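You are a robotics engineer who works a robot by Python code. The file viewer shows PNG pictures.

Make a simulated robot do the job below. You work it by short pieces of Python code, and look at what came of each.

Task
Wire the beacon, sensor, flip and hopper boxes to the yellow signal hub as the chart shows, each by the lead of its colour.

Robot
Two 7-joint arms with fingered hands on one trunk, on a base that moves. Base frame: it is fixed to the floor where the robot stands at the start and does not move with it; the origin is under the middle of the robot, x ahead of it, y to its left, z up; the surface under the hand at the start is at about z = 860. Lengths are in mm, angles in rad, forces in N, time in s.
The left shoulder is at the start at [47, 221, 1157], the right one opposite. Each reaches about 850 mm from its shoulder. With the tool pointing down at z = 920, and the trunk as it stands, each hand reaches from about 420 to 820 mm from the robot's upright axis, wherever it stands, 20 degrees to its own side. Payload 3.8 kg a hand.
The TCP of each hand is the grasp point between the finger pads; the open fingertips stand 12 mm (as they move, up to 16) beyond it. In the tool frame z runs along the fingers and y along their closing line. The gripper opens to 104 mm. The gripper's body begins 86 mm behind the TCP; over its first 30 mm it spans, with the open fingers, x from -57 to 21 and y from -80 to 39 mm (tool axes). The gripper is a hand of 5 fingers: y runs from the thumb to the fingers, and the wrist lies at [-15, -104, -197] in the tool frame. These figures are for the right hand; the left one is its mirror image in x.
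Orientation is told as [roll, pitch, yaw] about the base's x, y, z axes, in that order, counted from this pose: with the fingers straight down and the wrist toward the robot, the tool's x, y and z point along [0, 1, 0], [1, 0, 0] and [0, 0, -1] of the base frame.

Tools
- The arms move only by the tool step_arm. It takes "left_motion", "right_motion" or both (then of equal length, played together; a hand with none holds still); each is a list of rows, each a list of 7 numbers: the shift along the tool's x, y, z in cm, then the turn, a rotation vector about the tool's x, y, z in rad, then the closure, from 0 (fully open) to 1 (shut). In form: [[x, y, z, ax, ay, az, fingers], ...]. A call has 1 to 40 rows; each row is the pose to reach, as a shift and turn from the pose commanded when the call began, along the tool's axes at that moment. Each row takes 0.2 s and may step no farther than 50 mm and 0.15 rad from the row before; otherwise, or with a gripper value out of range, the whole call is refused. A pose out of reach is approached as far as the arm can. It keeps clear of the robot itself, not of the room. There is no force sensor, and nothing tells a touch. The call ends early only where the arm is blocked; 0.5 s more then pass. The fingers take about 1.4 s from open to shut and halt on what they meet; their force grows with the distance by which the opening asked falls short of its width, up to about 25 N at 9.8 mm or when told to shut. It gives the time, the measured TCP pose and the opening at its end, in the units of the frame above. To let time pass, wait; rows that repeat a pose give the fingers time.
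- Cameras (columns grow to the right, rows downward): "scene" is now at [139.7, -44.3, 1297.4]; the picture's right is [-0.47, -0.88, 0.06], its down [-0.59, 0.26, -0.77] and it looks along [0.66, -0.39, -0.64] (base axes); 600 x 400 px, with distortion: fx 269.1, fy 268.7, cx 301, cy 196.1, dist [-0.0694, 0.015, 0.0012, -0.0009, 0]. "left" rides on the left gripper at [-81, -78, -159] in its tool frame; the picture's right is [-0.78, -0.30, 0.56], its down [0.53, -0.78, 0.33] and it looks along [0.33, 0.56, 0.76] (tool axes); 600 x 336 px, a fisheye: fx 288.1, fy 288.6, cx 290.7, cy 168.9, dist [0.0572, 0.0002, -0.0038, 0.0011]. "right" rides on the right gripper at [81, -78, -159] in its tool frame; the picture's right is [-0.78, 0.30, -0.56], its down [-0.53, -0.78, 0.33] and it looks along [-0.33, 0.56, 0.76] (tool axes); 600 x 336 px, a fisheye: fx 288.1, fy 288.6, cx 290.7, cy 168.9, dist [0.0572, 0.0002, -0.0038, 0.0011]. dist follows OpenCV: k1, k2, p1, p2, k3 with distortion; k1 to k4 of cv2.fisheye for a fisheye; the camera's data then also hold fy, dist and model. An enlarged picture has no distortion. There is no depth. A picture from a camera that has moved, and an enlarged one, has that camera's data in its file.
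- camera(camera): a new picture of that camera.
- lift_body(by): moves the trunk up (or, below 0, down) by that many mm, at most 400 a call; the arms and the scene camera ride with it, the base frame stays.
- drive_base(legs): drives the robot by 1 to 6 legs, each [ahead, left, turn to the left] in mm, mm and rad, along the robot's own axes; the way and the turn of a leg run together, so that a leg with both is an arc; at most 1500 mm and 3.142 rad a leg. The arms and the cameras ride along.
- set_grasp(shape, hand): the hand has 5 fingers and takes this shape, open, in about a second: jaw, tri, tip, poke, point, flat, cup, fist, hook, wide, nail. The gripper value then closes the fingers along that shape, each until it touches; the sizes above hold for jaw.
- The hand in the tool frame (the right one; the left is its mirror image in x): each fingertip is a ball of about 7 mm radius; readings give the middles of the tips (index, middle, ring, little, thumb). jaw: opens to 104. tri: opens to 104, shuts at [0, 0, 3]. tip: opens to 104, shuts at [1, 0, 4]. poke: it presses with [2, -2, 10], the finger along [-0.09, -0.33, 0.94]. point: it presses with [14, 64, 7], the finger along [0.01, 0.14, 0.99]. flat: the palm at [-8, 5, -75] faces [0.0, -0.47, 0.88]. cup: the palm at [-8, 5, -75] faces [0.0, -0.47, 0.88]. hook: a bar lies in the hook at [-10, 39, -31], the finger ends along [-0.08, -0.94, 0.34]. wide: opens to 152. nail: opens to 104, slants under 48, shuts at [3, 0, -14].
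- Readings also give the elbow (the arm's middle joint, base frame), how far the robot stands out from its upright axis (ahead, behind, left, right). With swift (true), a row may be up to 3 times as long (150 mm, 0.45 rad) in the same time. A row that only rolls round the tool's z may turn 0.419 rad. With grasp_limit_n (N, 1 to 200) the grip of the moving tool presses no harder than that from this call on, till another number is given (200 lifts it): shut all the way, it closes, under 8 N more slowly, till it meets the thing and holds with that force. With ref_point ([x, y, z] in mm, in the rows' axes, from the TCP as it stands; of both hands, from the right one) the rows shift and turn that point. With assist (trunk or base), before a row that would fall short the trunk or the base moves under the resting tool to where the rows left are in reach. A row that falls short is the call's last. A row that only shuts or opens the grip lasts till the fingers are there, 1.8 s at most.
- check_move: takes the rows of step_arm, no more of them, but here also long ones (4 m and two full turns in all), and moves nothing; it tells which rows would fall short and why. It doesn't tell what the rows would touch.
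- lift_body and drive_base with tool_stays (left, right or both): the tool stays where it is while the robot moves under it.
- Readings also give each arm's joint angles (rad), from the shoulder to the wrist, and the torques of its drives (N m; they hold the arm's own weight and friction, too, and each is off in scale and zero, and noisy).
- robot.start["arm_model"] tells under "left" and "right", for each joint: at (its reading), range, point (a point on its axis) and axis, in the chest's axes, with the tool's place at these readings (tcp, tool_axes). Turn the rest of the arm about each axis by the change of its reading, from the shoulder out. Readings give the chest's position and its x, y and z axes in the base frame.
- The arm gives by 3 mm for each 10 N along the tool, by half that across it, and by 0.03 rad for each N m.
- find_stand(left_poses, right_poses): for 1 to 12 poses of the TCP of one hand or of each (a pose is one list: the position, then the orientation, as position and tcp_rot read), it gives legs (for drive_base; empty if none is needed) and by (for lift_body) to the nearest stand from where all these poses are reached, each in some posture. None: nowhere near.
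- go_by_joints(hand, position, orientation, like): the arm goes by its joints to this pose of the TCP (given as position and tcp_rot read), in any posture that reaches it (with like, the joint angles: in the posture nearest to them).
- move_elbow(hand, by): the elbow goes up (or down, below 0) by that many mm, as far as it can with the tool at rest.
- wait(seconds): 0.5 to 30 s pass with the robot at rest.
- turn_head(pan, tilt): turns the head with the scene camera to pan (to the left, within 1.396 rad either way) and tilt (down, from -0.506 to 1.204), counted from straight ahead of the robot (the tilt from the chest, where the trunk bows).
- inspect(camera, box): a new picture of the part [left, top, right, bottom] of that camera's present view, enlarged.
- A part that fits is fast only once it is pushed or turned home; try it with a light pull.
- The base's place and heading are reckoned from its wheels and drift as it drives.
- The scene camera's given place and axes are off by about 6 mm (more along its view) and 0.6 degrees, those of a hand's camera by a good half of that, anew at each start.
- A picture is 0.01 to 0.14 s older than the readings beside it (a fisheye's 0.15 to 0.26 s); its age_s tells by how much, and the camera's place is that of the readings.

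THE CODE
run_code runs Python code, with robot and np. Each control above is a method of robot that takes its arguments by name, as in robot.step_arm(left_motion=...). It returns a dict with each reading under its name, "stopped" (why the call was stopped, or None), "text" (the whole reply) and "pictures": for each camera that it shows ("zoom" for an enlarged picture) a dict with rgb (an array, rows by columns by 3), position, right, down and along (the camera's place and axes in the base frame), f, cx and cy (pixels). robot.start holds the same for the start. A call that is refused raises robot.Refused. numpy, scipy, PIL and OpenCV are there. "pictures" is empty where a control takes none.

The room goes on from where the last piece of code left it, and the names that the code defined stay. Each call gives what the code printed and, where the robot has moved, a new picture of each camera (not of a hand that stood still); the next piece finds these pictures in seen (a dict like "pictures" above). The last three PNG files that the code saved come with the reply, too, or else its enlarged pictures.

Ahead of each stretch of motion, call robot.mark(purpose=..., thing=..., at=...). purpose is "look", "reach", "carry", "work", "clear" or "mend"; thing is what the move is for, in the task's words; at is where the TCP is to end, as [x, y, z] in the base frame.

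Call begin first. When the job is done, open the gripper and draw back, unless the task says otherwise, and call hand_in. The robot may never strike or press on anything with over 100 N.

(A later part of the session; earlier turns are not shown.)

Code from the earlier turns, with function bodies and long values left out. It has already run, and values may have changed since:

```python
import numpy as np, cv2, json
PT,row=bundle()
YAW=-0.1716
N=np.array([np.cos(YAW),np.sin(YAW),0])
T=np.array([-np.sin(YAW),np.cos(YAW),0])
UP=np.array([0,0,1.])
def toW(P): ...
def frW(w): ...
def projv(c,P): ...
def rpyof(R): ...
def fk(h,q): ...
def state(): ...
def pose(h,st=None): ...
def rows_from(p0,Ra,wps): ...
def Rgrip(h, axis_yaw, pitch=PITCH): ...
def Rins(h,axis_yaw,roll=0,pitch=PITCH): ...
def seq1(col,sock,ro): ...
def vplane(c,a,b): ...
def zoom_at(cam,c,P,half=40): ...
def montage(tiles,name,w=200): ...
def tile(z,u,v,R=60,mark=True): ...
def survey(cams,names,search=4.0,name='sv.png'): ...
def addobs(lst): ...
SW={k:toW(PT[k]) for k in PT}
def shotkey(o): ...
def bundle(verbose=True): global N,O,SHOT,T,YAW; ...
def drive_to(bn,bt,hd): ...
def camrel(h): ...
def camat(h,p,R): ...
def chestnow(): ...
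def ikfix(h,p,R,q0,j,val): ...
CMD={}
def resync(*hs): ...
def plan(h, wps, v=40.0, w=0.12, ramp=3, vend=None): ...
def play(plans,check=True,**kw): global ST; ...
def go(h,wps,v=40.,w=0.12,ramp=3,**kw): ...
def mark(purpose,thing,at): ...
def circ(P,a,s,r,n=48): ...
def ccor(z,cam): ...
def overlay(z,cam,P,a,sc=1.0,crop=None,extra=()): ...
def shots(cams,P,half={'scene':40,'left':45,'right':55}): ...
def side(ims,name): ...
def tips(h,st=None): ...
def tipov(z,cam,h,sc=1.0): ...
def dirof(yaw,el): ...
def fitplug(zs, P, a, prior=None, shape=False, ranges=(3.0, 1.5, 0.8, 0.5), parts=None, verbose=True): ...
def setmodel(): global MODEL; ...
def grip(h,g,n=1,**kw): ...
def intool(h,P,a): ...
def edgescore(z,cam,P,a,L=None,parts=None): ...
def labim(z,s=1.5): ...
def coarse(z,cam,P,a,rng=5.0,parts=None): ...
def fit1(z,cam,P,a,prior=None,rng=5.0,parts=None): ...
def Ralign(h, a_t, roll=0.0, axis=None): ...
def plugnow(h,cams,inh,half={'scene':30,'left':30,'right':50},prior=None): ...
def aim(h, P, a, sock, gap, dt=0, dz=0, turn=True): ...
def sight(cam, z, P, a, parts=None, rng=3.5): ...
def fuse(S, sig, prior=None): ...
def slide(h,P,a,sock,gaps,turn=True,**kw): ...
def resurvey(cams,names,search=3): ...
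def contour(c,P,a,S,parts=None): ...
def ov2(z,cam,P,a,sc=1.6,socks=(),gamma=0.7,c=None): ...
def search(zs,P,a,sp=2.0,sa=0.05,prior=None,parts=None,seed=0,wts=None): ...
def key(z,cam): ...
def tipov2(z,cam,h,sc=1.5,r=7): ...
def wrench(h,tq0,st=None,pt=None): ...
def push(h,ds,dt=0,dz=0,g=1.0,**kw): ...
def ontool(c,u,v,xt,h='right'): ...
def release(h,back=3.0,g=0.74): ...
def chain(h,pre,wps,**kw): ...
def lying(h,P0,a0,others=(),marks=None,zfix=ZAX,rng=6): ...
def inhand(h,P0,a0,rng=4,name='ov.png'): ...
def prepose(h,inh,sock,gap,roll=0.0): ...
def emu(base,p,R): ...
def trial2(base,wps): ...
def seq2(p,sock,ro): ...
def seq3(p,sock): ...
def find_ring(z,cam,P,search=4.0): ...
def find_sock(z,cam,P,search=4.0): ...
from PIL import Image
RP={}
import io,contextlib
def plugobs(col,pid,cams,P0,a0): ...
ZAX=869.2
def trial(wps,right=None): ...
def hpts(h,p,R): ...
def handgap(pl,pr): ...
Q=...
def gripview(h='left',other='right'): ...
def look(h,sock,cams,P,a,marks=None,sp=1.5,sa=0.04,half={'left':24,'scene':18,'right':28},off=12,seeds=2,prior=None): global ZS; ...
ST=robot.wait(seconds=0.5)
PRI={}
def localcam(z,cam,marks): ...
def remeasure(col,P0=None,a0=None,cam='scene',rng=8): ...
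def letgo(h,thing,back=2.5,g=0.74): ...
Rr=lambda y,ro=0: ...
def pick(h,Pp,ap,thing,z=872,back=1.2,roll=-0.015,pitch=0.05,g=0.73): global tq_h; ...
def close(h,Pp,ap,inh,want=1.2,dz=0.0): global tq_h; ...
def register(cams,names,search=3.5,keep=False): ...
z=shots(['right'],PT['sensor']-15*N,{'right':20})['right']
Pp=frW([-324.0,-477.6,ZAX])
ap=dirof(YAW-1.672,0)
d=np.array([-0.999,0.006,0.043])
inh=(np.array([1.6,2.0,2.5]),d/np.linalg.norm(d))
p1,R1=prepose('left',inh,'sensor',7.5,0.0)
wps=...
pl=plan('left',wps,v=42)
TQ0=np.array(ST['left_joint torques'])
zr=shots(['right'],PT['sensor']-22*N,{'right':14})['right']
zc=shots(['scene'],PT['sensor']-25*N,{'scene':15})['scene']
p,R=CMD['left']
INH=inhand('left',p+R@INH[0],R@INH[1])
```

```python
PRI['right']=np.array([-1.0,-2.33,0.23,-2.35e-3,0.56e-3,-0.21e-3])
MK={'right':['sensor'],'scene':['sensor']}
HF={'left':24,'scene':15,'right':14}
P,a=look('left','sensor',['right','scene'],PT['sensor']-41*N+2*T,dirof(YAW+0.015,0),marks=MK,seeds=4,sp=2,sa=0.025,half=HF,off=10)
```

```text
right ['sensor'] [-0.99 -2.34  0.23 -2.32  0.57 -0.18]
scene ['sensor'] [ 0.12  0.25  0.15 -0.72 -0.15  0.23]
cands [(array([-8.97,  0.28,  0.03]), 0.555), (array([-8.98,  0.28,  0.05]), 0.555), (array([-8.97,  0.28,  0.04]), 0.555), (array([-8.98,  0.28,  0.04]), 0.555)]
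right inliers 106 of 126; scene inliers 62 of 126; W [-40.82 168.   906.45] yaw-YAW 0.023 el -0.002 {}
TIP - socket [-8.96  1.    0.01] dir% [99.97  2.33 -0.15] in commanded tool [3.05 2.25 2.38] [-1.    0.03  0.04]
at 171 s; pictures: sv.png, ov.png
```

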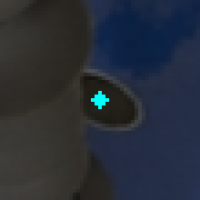

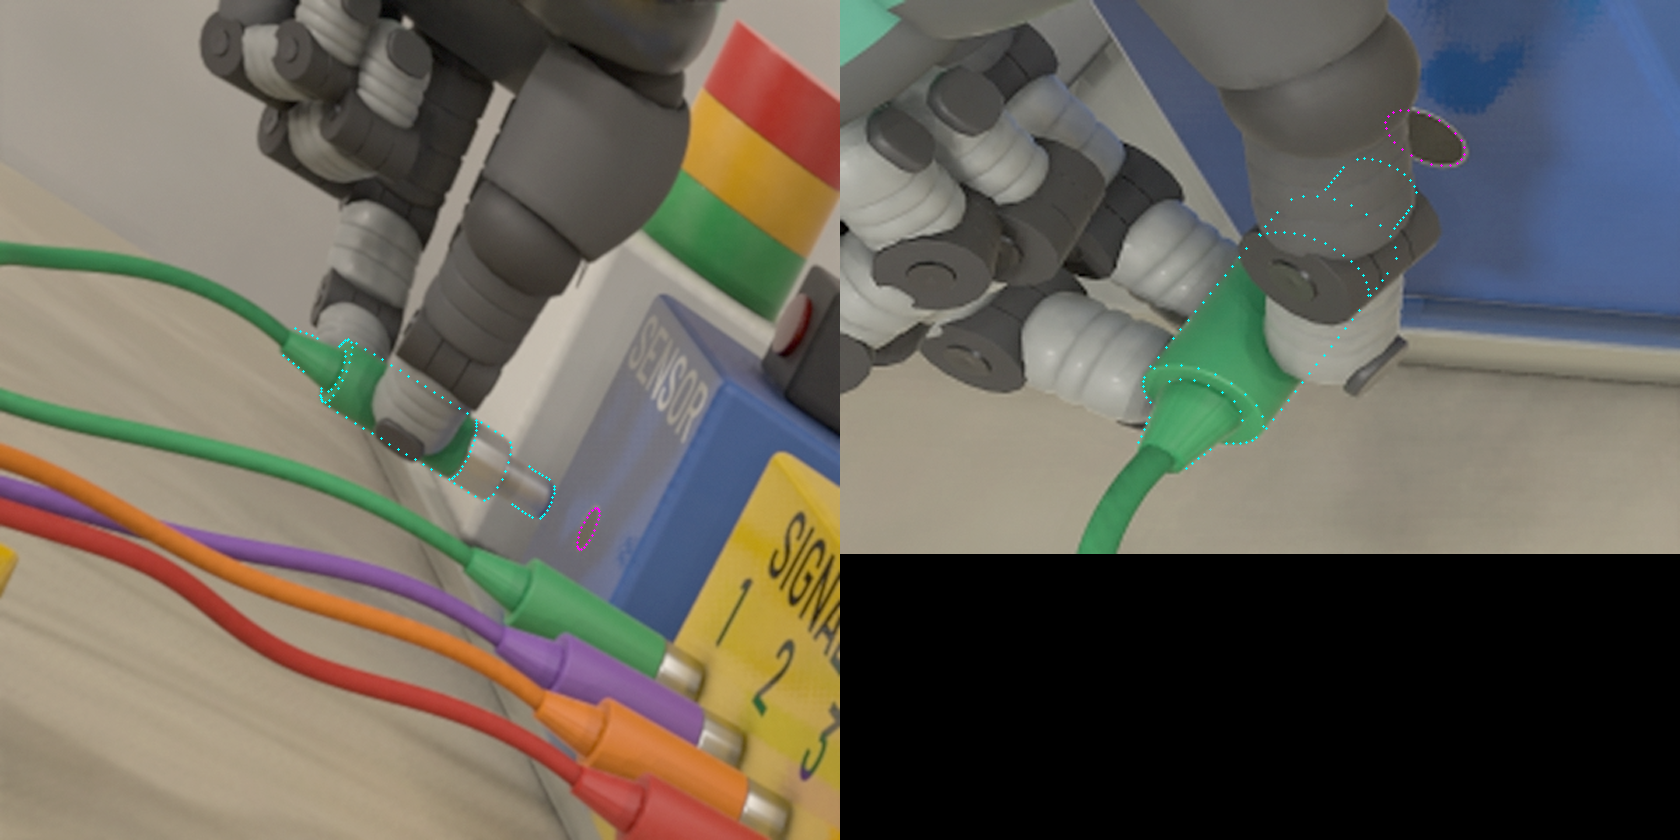

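```python
PRI['scene']=np.array([0.14,0.27,0.16,-0.76e-3,-0.1e-3,0.2e-3])
r=slide('left',P,a,'sensor',[6,3.2,1.6,1.1,1.1,1.1],turn=0.8,dz=0.4,dt=0.2)
MK={'right':[],'scene':[]}
P,a=look('left','sensor',['right','scene'],PT['sensor']-33*N,N,marks=MK,seeds=3,sp=1.2,sa=0.015,half=HF,off=10);print(wrench('left',TQ0)[0],ST['t'])
```

```text
left rows 6 at W [-30.39 167.68 909.2 ] err W [-0.31  2.2  -0.12] rot err [0.0021, 0.0022, 0.005] width 14.9 elbow [-363.33   40.06 1227.9 ]
   q [ 1.04  1.09 -1.35  0.93  0.85 -1.25  1.83] tq [11.88  7.08  7.72 -1.44 -0.47 -0.43  0.03]
right no sockets seen
scene no sockets seen
cands [(array([-0.43, -0.16,  0.35]), 0.545), (array([-0.44, -0.16,  0.34]), 0.545), (array([-0.44, -0.15,  0.34]), 0.545)]
right inliers 103 of 126; scene inliers 61 of 126; W [-32.34 167.6  906.82] yaw-YAW 0.012 el -0.001 {}
TIP - socket [-0.47  0.22  0.38] dir% [99.99  1.16 -0.14] in commanded tool [2.41 2.06 2.4 ] [-1.    0.04  0.05]
[-0.46 -0.38  0.68] 172.2
at 172 s; pictures: scene, left, ov.png
```

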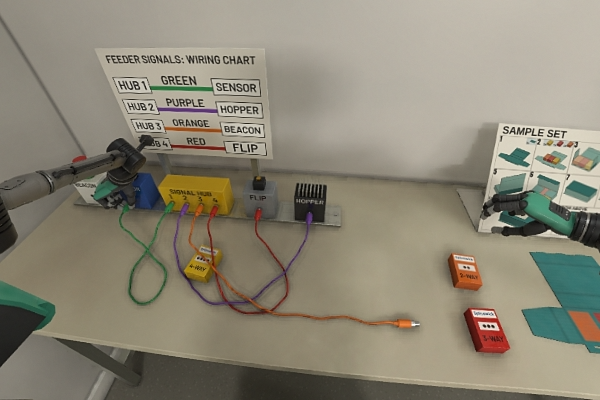

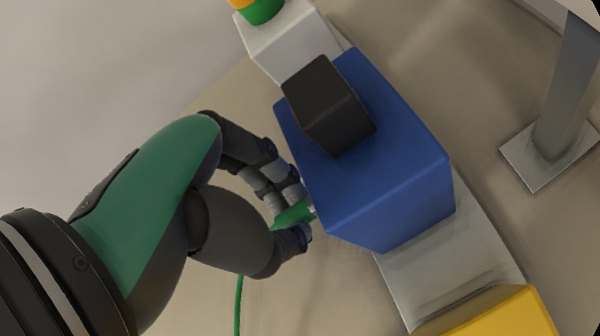

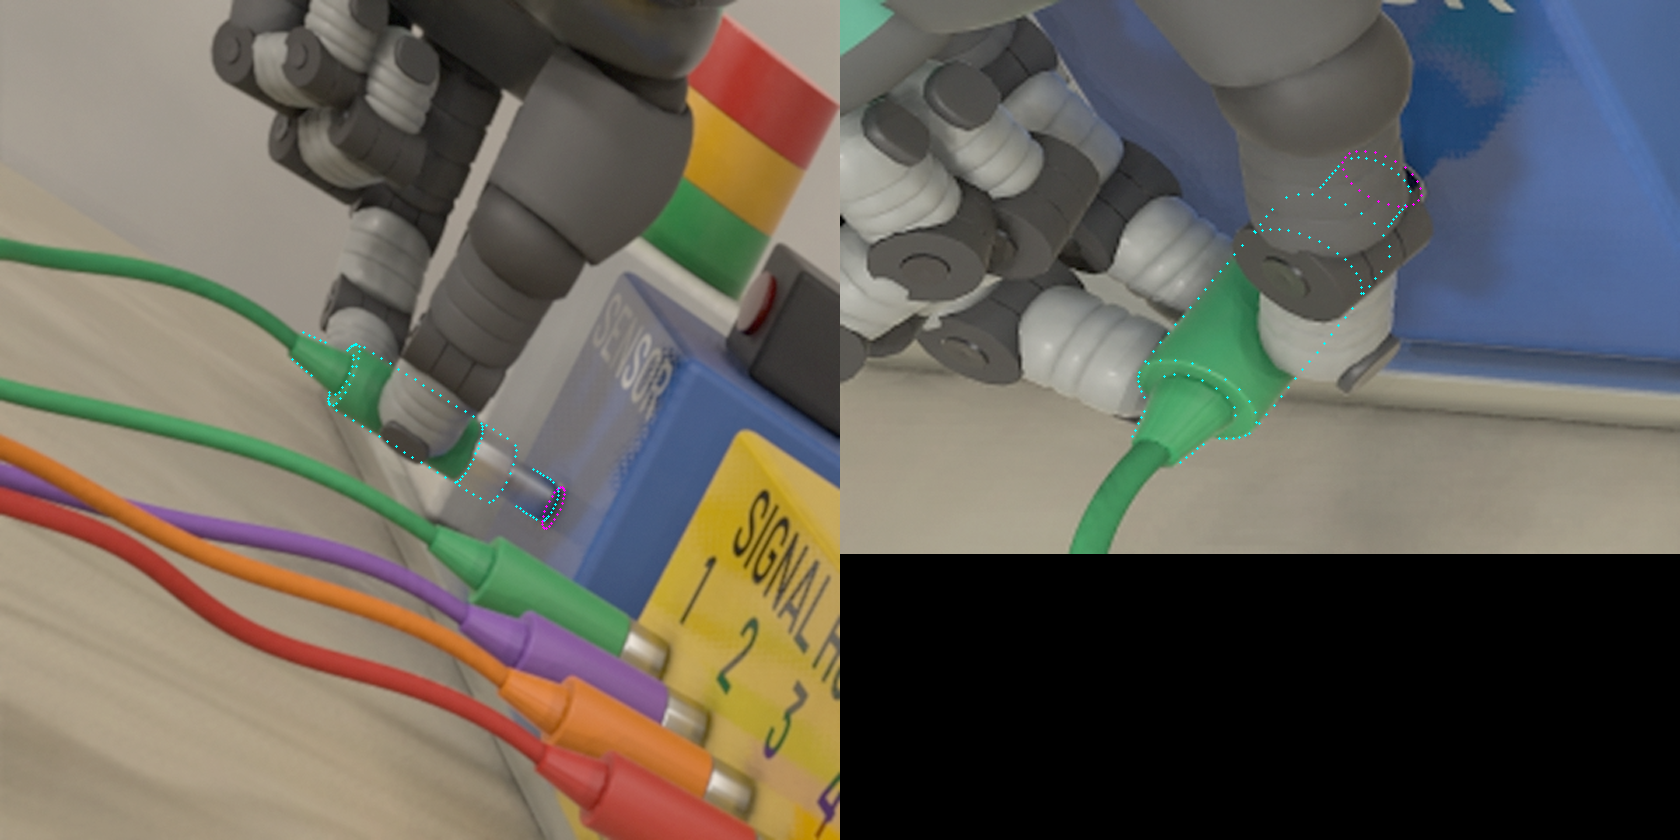

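```python
r=push('left',[1.2,2.6,4.0,4.0,4.0],dt=-0.1,dz=-0.1);print('force',wrench('left',TQ0)[0])
P,a=look('left','sensor',['right','scene'],PT['sensor']-30.5*N,N,marks=MK,seeds=3,sp=1.2,sa=0.015,half=HF,off=10)
```

```text
left rows 5 at W [-28.99 167.21 909.6 ] err W [-2.91  1.83  0.38] rot err [0.0021, 0.0022, 0.005] width 14.8 elbow [-357.37   36.6  1224.6 ]
   q [ 1.04  1.08 -1.35  0.91  0.84 -1.25  1.82] tq [13.18  5.68  8.13 -1.13 -0.5  -0.03  0.09]
force [ 1.32 -0.97  1.1 ]
right no sockets seen
scene no sockets seen
cands [(array([ 1.67, -0.19, -0.03]), 0.537), (array([ 1.66, -0.18, -0.04]), 0.537), (array([ 1.66, -0.18, -0.03]), 0.537)]
right inliers 102 of 126; scene inliers 58 of 126; W [-30.26 167.43 906.92] yaw-YAW -0.003 el -0.014 {}
TIP - socket [ 1.6  -0.41  0.06] dir% [99.99 -0.32 -1.44] in commanded tool [4.33 1.95 2.11] [-1.    0.02  0.06]
at 173 s; pictures: scene, ov.png
```

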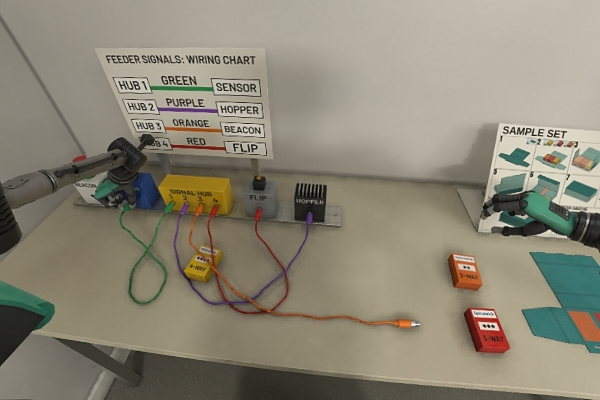

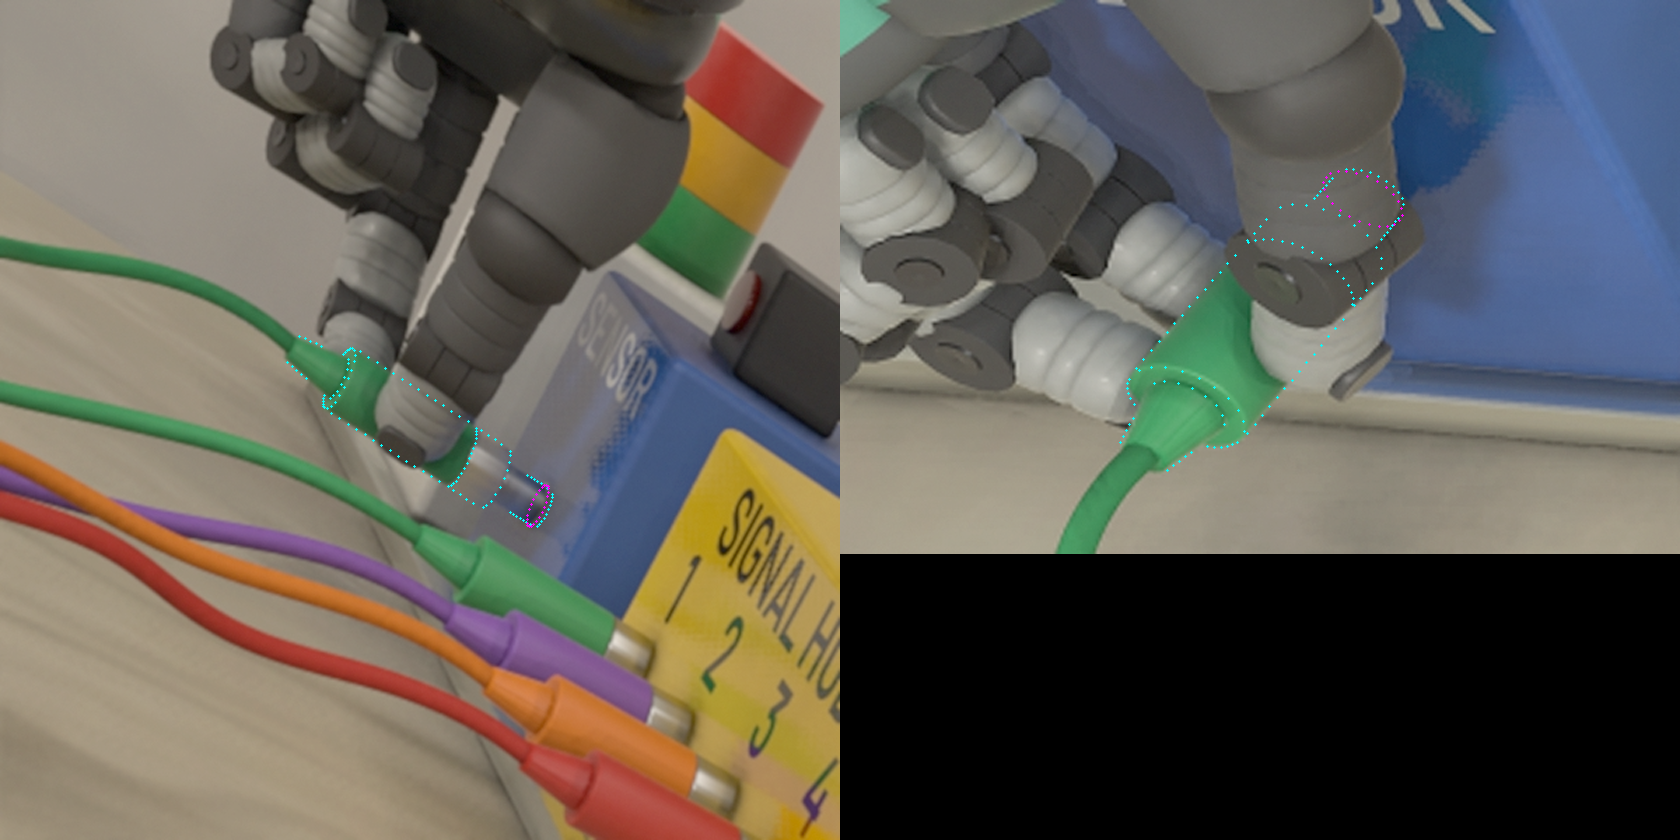

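```python
r=push('left',[2,4.5,7,8,8],dt=0,dz=0);print('force',wrench('left',TQ0)[0],ST['left_fingertips'])
P,a=look('left','sensor',['right','scene'],PT['sensor']-27*N,N,marks=MK,seeds=3,sp=2,sa=0.02,half=HF,off=10)
```

```text
left rows 5 at W [-23.08 167.6  909.4 ] err W [-4.99  2.23  0.18] rot err [0.0021, 0.0032, 0.01] width 14.9 elbow [-354.94   28.29 1220.3 ]
   q [ 1.05  1.04 -1.35  0.85  0.84 -1.24  1.8 ] tq [15.44  3.78  9.   -0.65 -0.59  1.06  0.16]
force [ 6.21 -1.13  0.57] [[-8.2, 13.3, 3.8], [8.6, 14.2, 2.9], [24.9, -4.8, -65.9], [37.2, -4.9, -69.6], [1.3, -10.1, 2.3]]
right no sockets seen
scene no sockets seen
cands [(array([ 6.2 ,  2.04, -2.12]), 0.533), (array([ 6.2 ,  2.06, -2.14]), 0.533), (array([ 6.2 ,  2.05, -2.14]), 0.533)]
right inliers 110 of 126; scene inliers 60 of 126; W [-25.71 170.2  904.53] yaw-YAW -0.012 el -0.008 {}
TIP - socket [ 6.15  2.07 -2.11] dir% [99.99 -1.19 -0.78] in commanded tool [7.95 4.63 4.34] [-1.    0.01  0.05]
at 174 s; pictures: scene, left, ov.png
```

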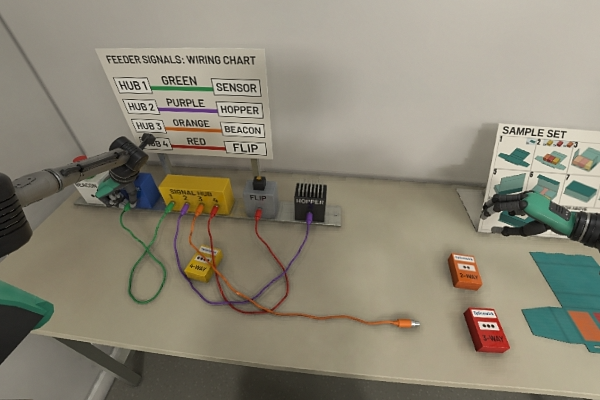

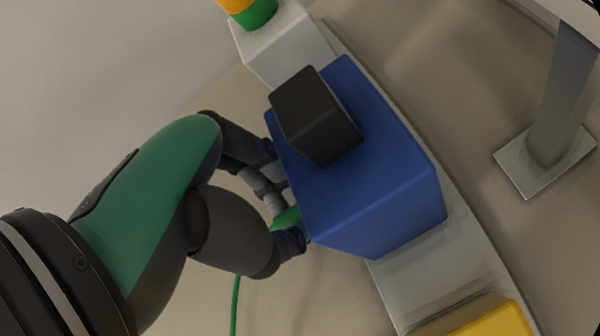

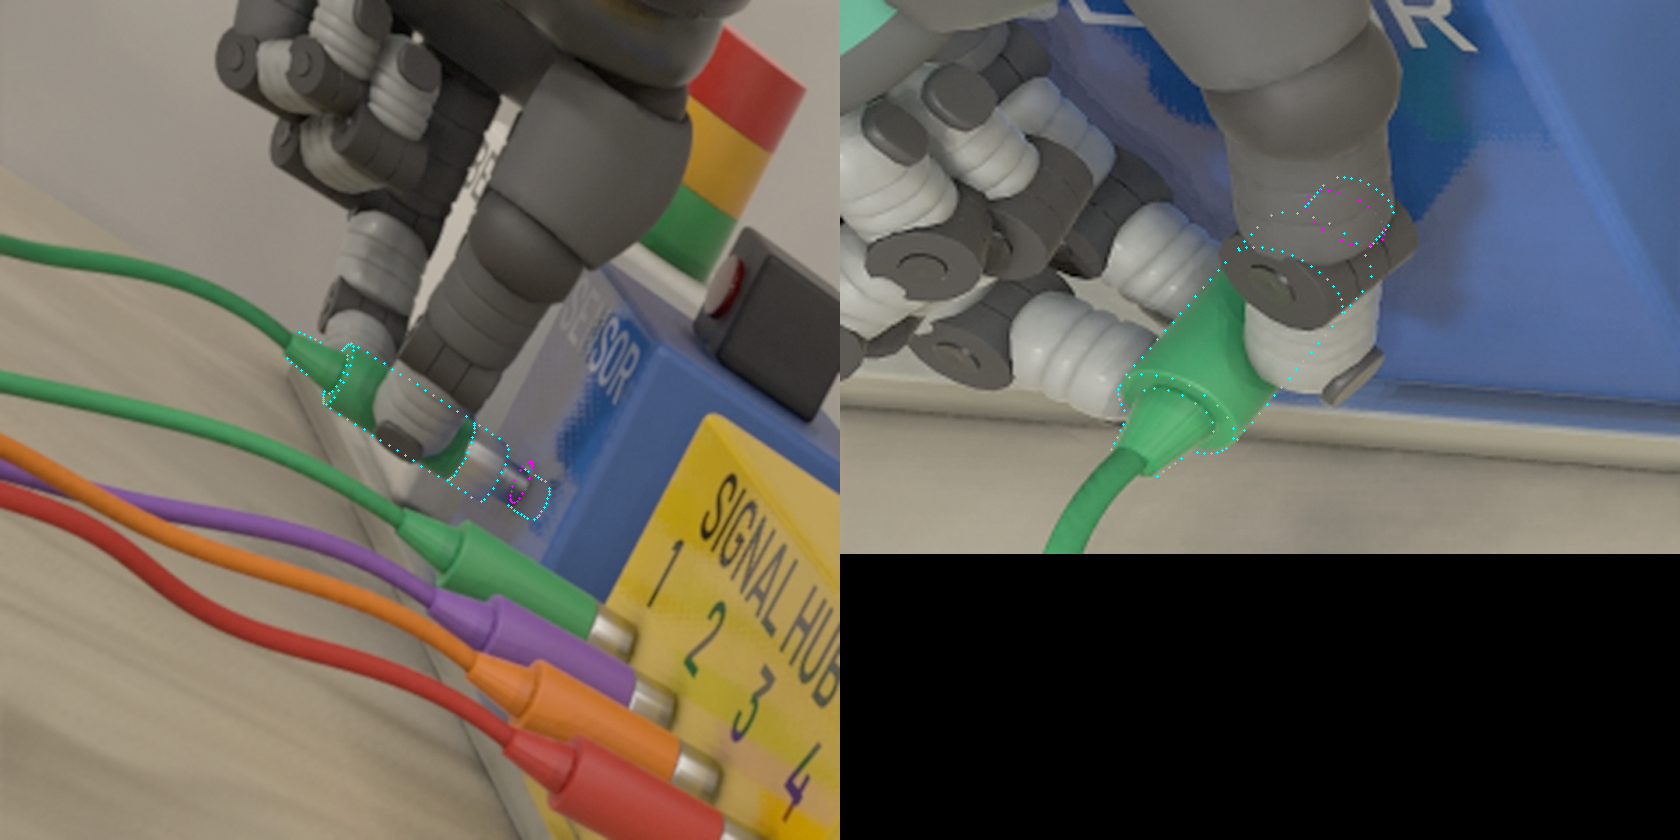

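```python
r=push('left',[2.5,5,7.5,9.5,10,10,10],dt=-0.3,dz=0);print('force',wrench('left',TQ0)[0],ST['left_fingertips'])
def regplug(cam,socks,half=14):
    # register a camera by seated plugs (their centres are 21 mm before the sockets)
    m=[]
    c=robot.camera(camera=cam)['pictures'][cam];SHOT[key(c,cam)]=PRI.get(cam,np.zeros(6)).copy()
    for k in socks:
        Q=PT[k]-21*N;z=zoom_at(cam,c,Q,half)
        with contextlib.redirect_stdout(io.StringIO()): P,a=fit1(z,cam,Q,N,prior=lambda P,a:np.r_[(P-Q)@T/0.2,(a@T)/0.02],rng=3)
        PT['_'+k]=Q;u,v=projv(ccor(z,cam),P[None]);m.append(('_'+k,z,float(u[0]),float(v[0])));print(cam,k,toW(P)-toW(Q))
    print(cam,localcam(m[0][1],cam,m)*[1,1,1,1e3,1e3,1e3])
regplug('right',['h1','h2']);regplug('scene',['h1','h2'],18)
P,a=look('left','sensor',['right','scene'],PT['sensor']-21.5*N,N,marks=None,seeds=3,sp=1.5,sa=0.02,half=HF,off=10)
```

```text
left rows 7 at W [-14.36 168.27 909.  ] err W [-6.28  3.19 -0.22] rot err [0.0021, 0.0062, 0.015] width 15.2 elbow [-343.77   19.84 1220.2 ]
   q [ 1.07  0.99 -1.34  0.77  0.84 -1.23  1.77] tq [16.77  2.79  9.05  0.49 -0.75  2.18  0.35]
force [11.54 -0.47 -0.65] [[-8.2, 13.3, 3.8], [8.1, 14.5, 2.5], [24.9, -4.8, -65.9], [37.2, -4.9, -69.6], [1.8, -11.2, 2.2]]
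right h1 [ 1.13  0.02 -2.39]
right h2 [ 0.95  0.01 -2.76]
right [-0.82 -2.82  0.2   0.    0.77  0.4 ]
scene h1 [-0.96  0.15  0.91]
scene h2 [ 0.89  0.17 -2.57]
scene [ 0.14  0.18  0.22 -0.58  0.01  0.19]
cands [(array([10.87, -1.2 ,  1.24]), 0.525), (array([10.88, -1.19,  1.25]), 0.525), (array([10.87, -1.2 ,  1.25]), 0.525)]
right inliers 81 of 126; scene inliers 72 of 126; W [-21.04 166.7  908.16] yaw-YAW 0.000 el -0.020 {}
TIP - socket [10.82 -1.03  1.14] dir% [99.98  0.04 -1.98] in commanded tool [13.03  1.3   0.48] [-1.    0.03  0.06]
at 176 s; pictures: scene, left, ov.png
```

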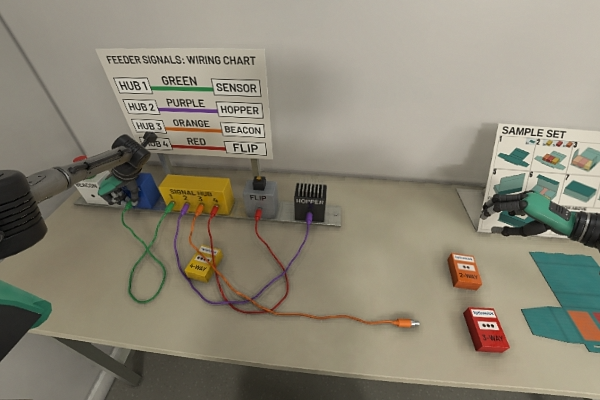

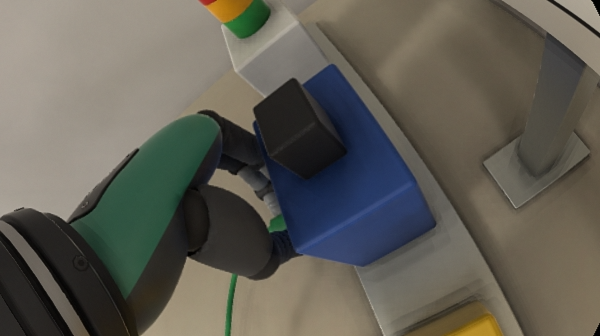

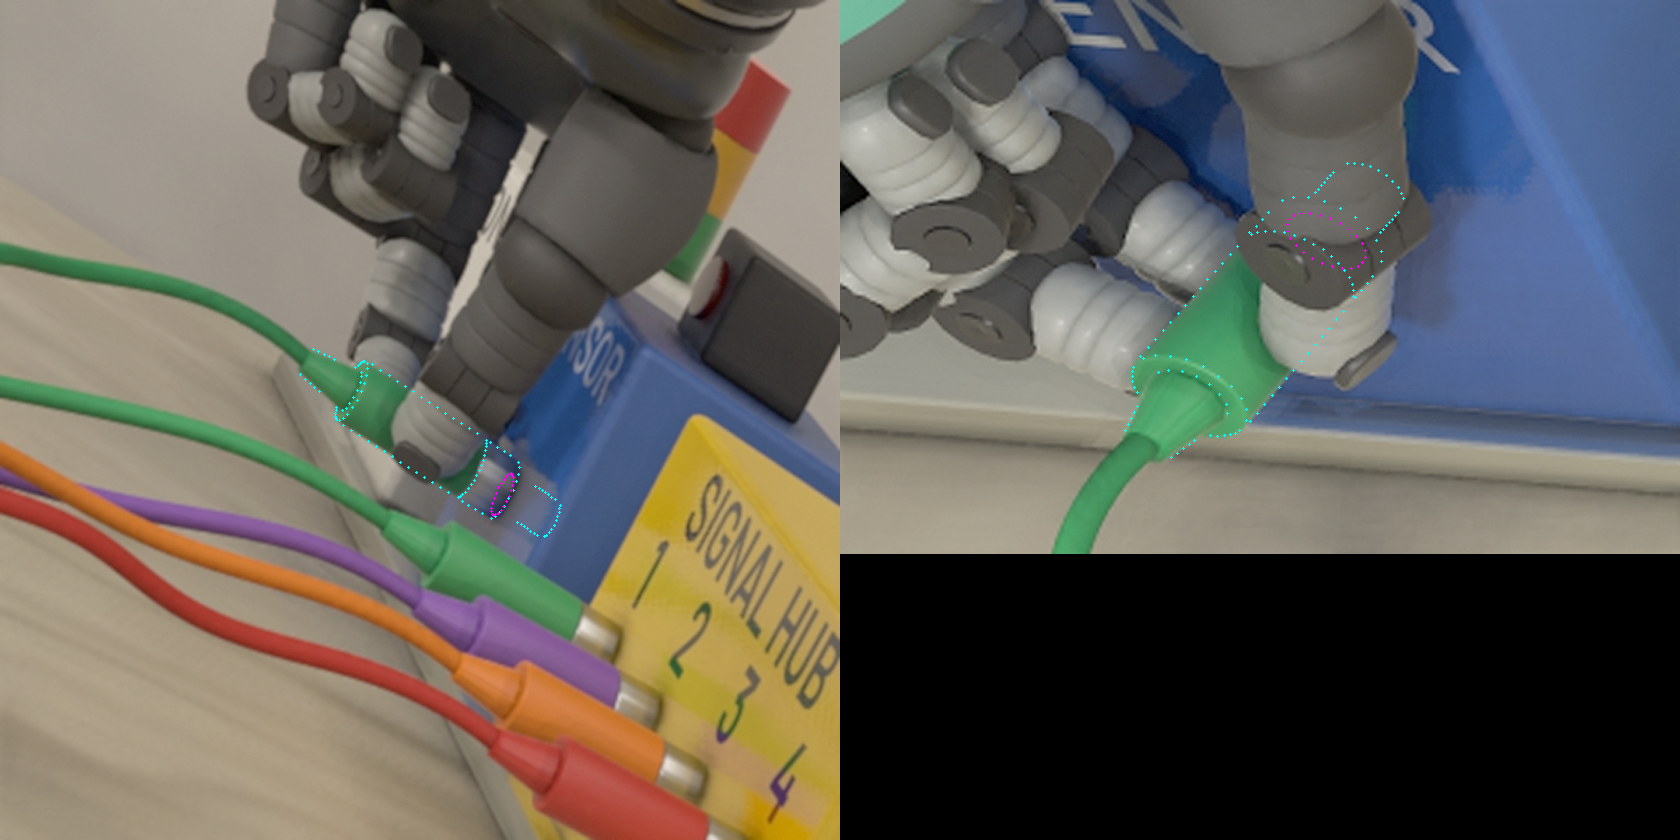

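```python
mark('work','press home and pull lightly on the green plug',CMD['left'][0]-12*N)
r=push('left',[1.5,1.8,-3,-8,-12.3,-12.3,-12.3],dz=0);print('force',wrench('left',TQ0)[0],ST['left_fingertips'])
regplug('right',['h1','h2']);regplug('scene',['h1','h2','h3'],18)
P,a=look('left','sensor',['right','scene'],PT['sensor']-21.2*N,N,marks=None,seeds=3,sp=1.2,sa=0.02,half=HF,off=10)
```

```text
left rows 7 at W [-21.75 165.8  909.  ] err W [-1.37  0.72 -0.22] rot err [-0.001, -0.0007, 0.003] width 16.0 elbow [-356.15   31.23 1221.7 ]
   q [ 1.05  1.05 -1.34  0.87  0.84 -1.24  1.8 ] tq [11.92  6.22  7.   -1.7  -0.04 -1.27 -0.17]
force [-4.96 -2.46  1.86] [[-8.5, 14.6, 3.4], [8.1, 14.5, 2.5], [24.9, -4.8, -65.9], [37.2, -4.9, -69.6], [-3.4, -9.5, 1.7]]
right h1 [ 1.17 -0.01 -0.56]
right h2 [ 0.91 -0.08 -1.93]
right [-1.01 -2.59  0.12 -1.33  0.31 -0.08]
scene h1 [-1.12  0.17  1.12]
scene h2 [ 0.85  0.17 -2.61]
scene h3 [-0.29  0.19 -0.58]
scene [ 0.14  0.06  0.23 -0.28  0.03  0.23]
cands [(array([11.36, -3.31,  1.25]), 0.475), (array([11.36, -3.31,  1.25]), 0.475), (array([11.36, -3.3 ,  1.24]), 0.475)]
right inliers 87 of 126; scene inliers 52 of 126; W [-20.64 163.84 907.92] yaw-YAW 0.006 el 0.002 {}
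TIP - socket [11.23 -3.7   1.6 ] dir% [100.     0.64   0.21] in commanded tool [ 0.29 -1.24  1.28] [-1.    0.03  0.04]
at 178 s; pictures: scene, left, ov.png
```

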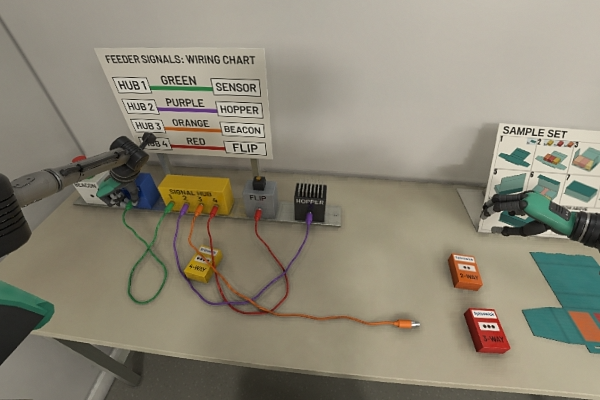

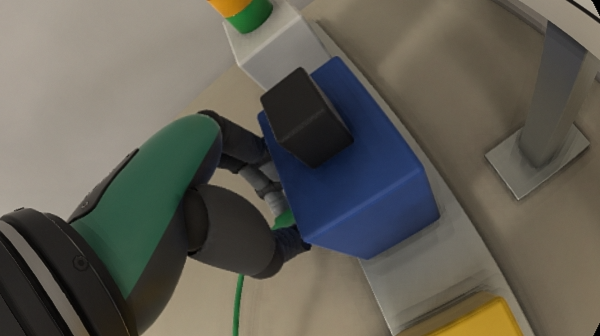

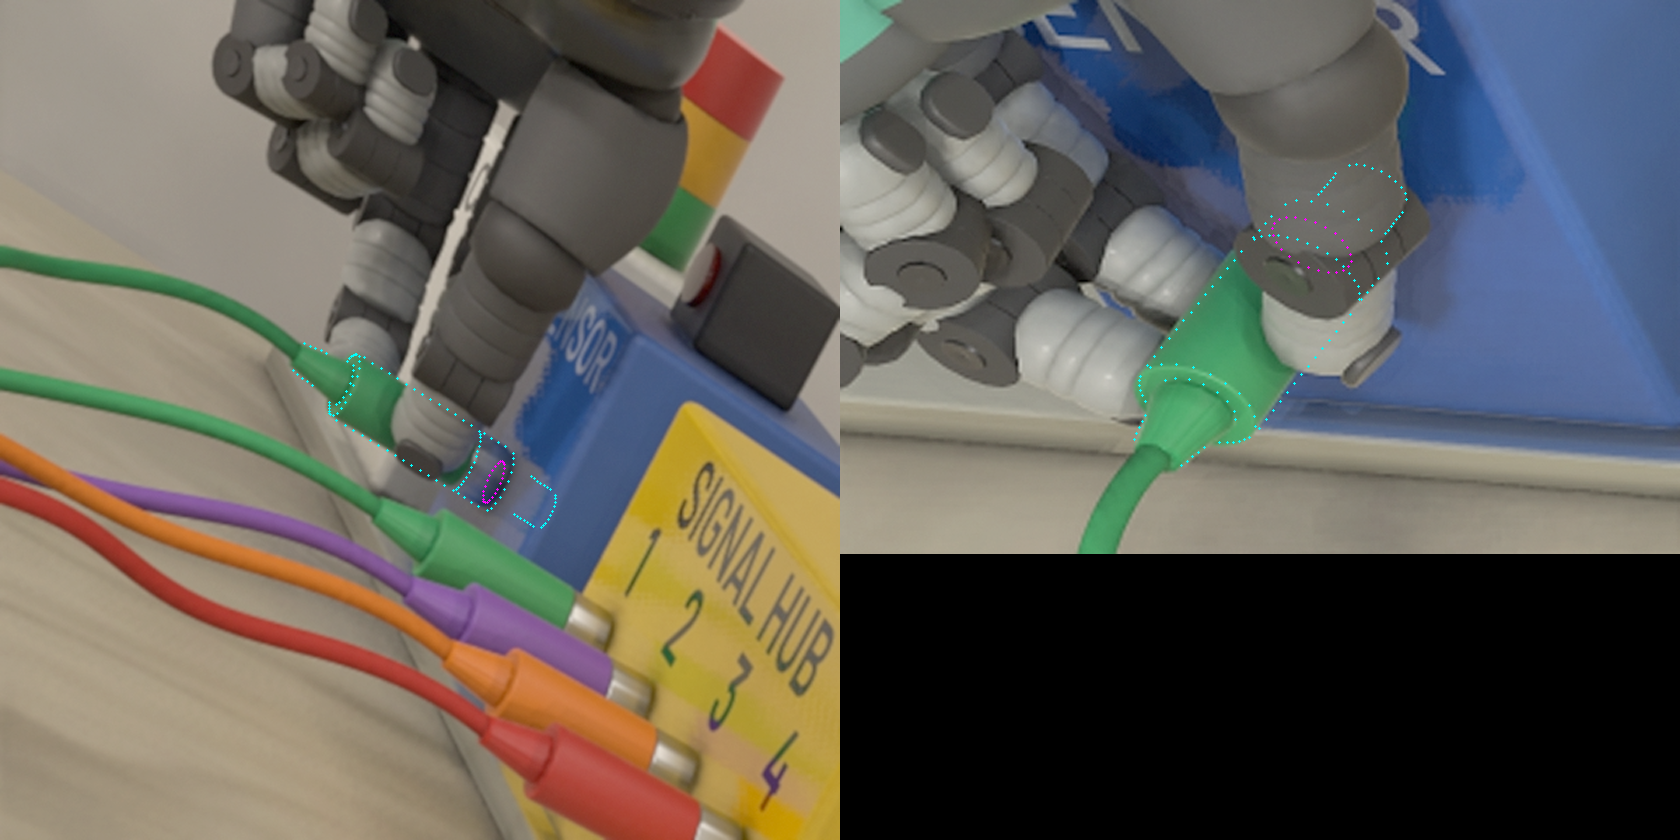

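```python
PRI.pop('right');register(['scene'],[])
side([remeasure('orange')],'ov.png')
p,R=CMD['left'];CMD['left']=(p,R);g=0.73
mark('clear','green plug in the sensor box',p+45*UP-8*N)
q=p+2.5*N+0.8*T
r=play({'left':chain('left',[(q,R,0.88),(q,R,g),(q,R,g)],[(q+25*UP-1.5*N,R,g),(q+45*UP-10*N,R,g)],v=30,ramp=2)})
P0,a0=RP['orange'];Rg=Rgrip('left',np.arctan2(a0[1],a0[0]),0.05);hov=P0-1.2*a0;hov[2]=922
mark('reach','free plug of the orange lead',hov)
pl=plan('left',[(frW([-90,150,995]),Rr(-0.15),0.72),(frW([-135,-150,1000]),Rr(-0.9),0.72),(hov+50*UP+40*T+15*N,Rg,0.72),(hov,Rg,0.72)],v=46)
print(len(pl),handgap(pl,[(*CMD['right'],0.72)]).min())
r=play({'left':pl+pl[-1:]})
```

```text
scene no sockets seen
scene inliers 112 of 126; W [-264.93 -573.46  869.11] yaw-YAW -1.520 el -0.008 {}
left rows 6 at W [-28.89 166.01 955.1 ] err W [-1.01  0.13  0.88] rot err [0.002, 0.0002, 0.008] width 27.5 elbow [-370.23   55.01 1240.2 ]
   q [ 1.08  1.16 -1.3   1.04  0.83 -1.35  1.8 ] tq [12.25  5.66  8.44 -1.48 -0.38 -0.34 -0.04]
20 163.0
left rows 21 at W [-263.91 -572.45  919.7 ] err W [ 1.08 -0.18 -2.3 ] rot err [-0.0001, 0.001, 0.0044] width 27.5 elbow [-303.8  -231.11 1151.5 ]
   q [ 1.06  0.07 -1.66  1.67  0.4  -1.68  1.9 ] tq [11.88 -3.67  9.21  2.05 -0.55 -0.39  0.05]
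at 185 s; pictures: scene, left, ov.png
```

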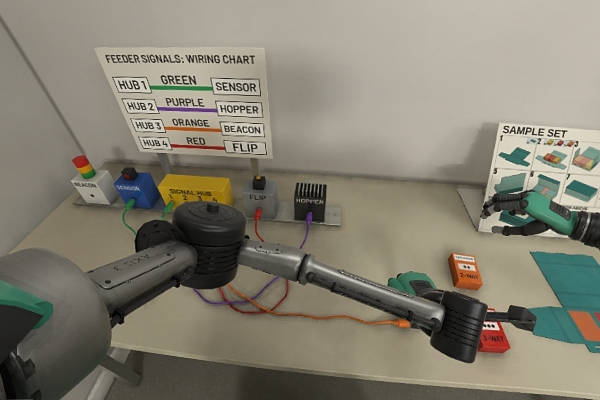

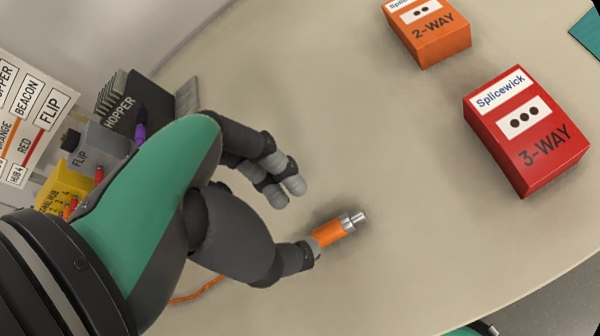

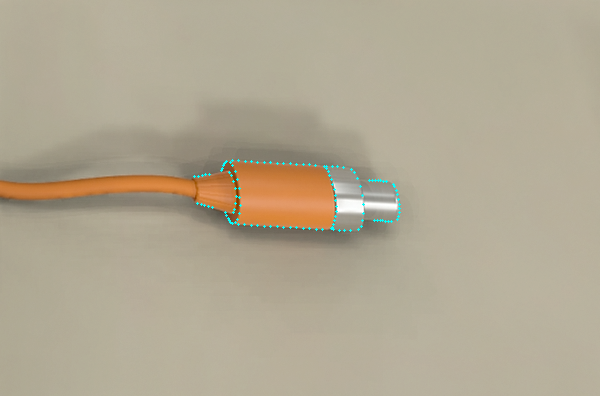

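```python
P0,a0=RP['orange']
res=lying('left',P0,a0,zfix=ZAX)
PRI['right']=np.array([-1.0,-2.33,0.23,-2.35e-3,0.56e-3,-0.21e-3])
zc=shots(['scene'],PT['beacon']+30*N+60*UP,{'scene':30})['scene'];register(['scene'],['beacon'])
c=ccor(zc,'scene');im=cv2.resize(zc['rgb'],None,fx=1.8,fy=1.8,interpolation=cv2.INTER_CUBIC)
for zz in (970,1020):
    for x,y in zip(*projv(c,circ(frW([35,307.6,zz]),UP,0,22,40))): cv2.circle(im,(int((x+.5)*1.8),int((y+.5)*1.8)),1,(0,255,255),-1)
Image.fromarray(im).save('z.png')
z=shots(['scene'],PT['sensor']-20*N,{'scene':15})['scene'];Q=PT['sensor']-21*N
P,a=fit1(z,'scene',Q,N,prior=lambda P,a:np.r_[((P+27*a)[2]-Q[2])/0.1,a[2]/0.02],rng=3);print('green tip - socket',toW(P+32*a)-SW['sensor']);side([ov2(z,'scene',P,a,sc=1.6,socks=['sensor'])],'g.png')
```

```text
left inliers 87 of 100; W [-264.4  -574.27  866.25] yaw-YAW -1.529 el 0.022 {}
left by commanded pose [-265.44 -574.08  868.55] at table height [-265.66 -574.31  869.2 ] yaw -1.534 el 0.022
scene ['beacon'] [ 0.17  0.28  0.19 -0.79  0.03  0.18]
code28:7: RuntimeWarning: invalid value encountered in divide
  e1=np.cross(a,UP);e1/=np.linalg.norm(e1);e2=np.cross(a,e1);th=np.linspace(0,2*np.pi,n,endpoint=False)
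Traceback (most recent call last):
  File "code167", line 7, in <module>
    for x,y in zip(*projv(c,circ(frW([35,307.6,zz]),UP,0,22,40))): cv2.circle(im,(int((x+.5)*1.8),int((y+.5)*1.8)),1,(0,255,255),-1)
                                                                                  ~~~^^^^^^^^^^^^
ValueError: cannot convert float NaN to integer
at 185 s; pictures: ov.png, sv.png
```

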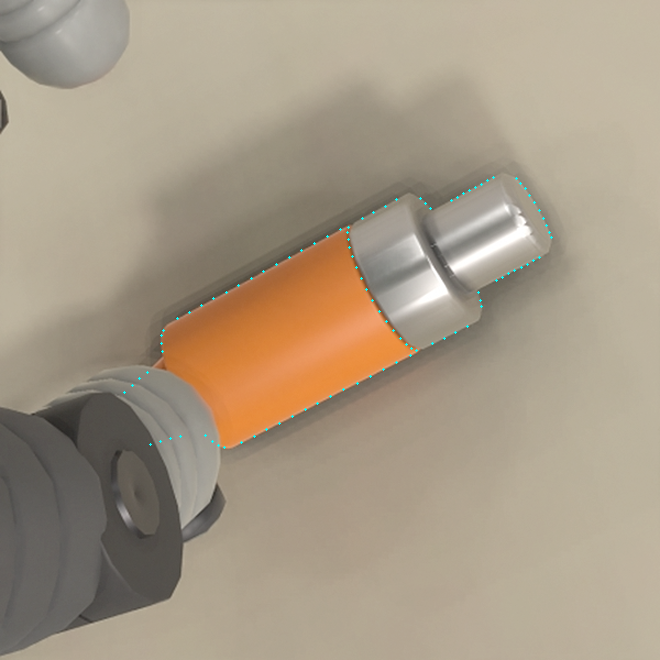

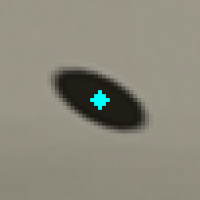

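```python
th=np.linspace(0,2*np.pi,48)[:,None]
ims=[]
register(['right'],['beacon'])
for cam,hf in (('scene',30),('right',26)):
    zc=shots([cam],PT['beacon']+30*N+60*UP,{cam:hf})[cam]
    c=ccor(zc,cam);im=cv2.resize(zc['rgb'],None,fx=1.5,fy=1.5,interpolation=cv2.INTER_CUBIC)
    for zz in (966,1020):
        for x,y in zip(*projv(c,frW([35,307.6,zz])+22*(np.cos(th)*N+np.sin(th)*T))): cv2.circle(im,(int((x+.5)*1.5),int((y+.5)*1.5)),1,(0,255,255),-1)
    ims.append(im)
side(ims,'z.png')
z=shots(['scene'],PT['sensor']-20*N,{'scene':15})['scene'];Q=PT['sensor']-21*N
P,a=fit1(z,'scene',Q,N,prior=lambda P,a:np.r_[((P+27*a)[2]-Q[2])/0.1,a[2]/0.02],rng=3);print('green tip - socket',toW(P+32*a)-SW['sensor']);side([ov2(z,'scene',P,a,sc=1.6,socks=['sensor'])],'g.png')
```

```text
right ['beacon'] [-1.07 -2.46  0.09 -0.64 -0.02 -0.12]
Traceback (most recent call last):
  File "code168", line 5, in <module>
    zc=shots([cam],PT['beacon']+30*N+60*UP,{cam:hf})[cam]
       ~~~~~~~~~~~~~~~~~~~~~~~~~~~~~~~~~~~~~~~~~~~~~^^^^^
KeyError: 'right'
at 185 s; pictures: sv.png
```

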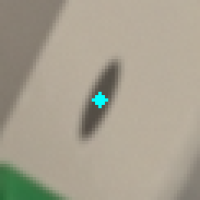

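```python
zr=robot.inspect(camera='right',box=[110,0,170,60])['pictures']['zoom']
c=ccor(zr,'right');im=cv2.resize(zr['rgb'],None,fx=1.5,fy=1.5,interpolation=cv2.INTER_CUBIC)
for zz in (966,1020):
    for x,y in zip(*projv(c,frW([35,307.6,zz])+22*(np.cos(th)*N+np.sin(th)*T))): cv2.circle(im,(int((x+.5)*1.5),int((y+.5)*1.5)),1,(0,255,255),-1)
side([ims[0],im],'z.png')
z=shots(['scene'],PT['sensor']-20*N,{'scene':15})['scene'];Q=PT['sensor']-21*N
P,a=fit1(z,'scene',Q,N,prior=lambda P,a:np.r_[((P+27*a)[2]-Q[2])/0.1,a[2]/0.02],rng=3);print('green tip - socket',toW(P+32*a)-SW['sensor']);side([ov2(z,'scene',P,a,sc=1.6,socks=['sensor'])],'g.png')
```

```text
scene inliers 74 of 126; W [-20.11 167.04 905.32] yaw-YAW 0.026 el 0.040 {}
green tip - socket [11.72  0.11  0.21]
at 185 s; pictures: z.png, g.png
```

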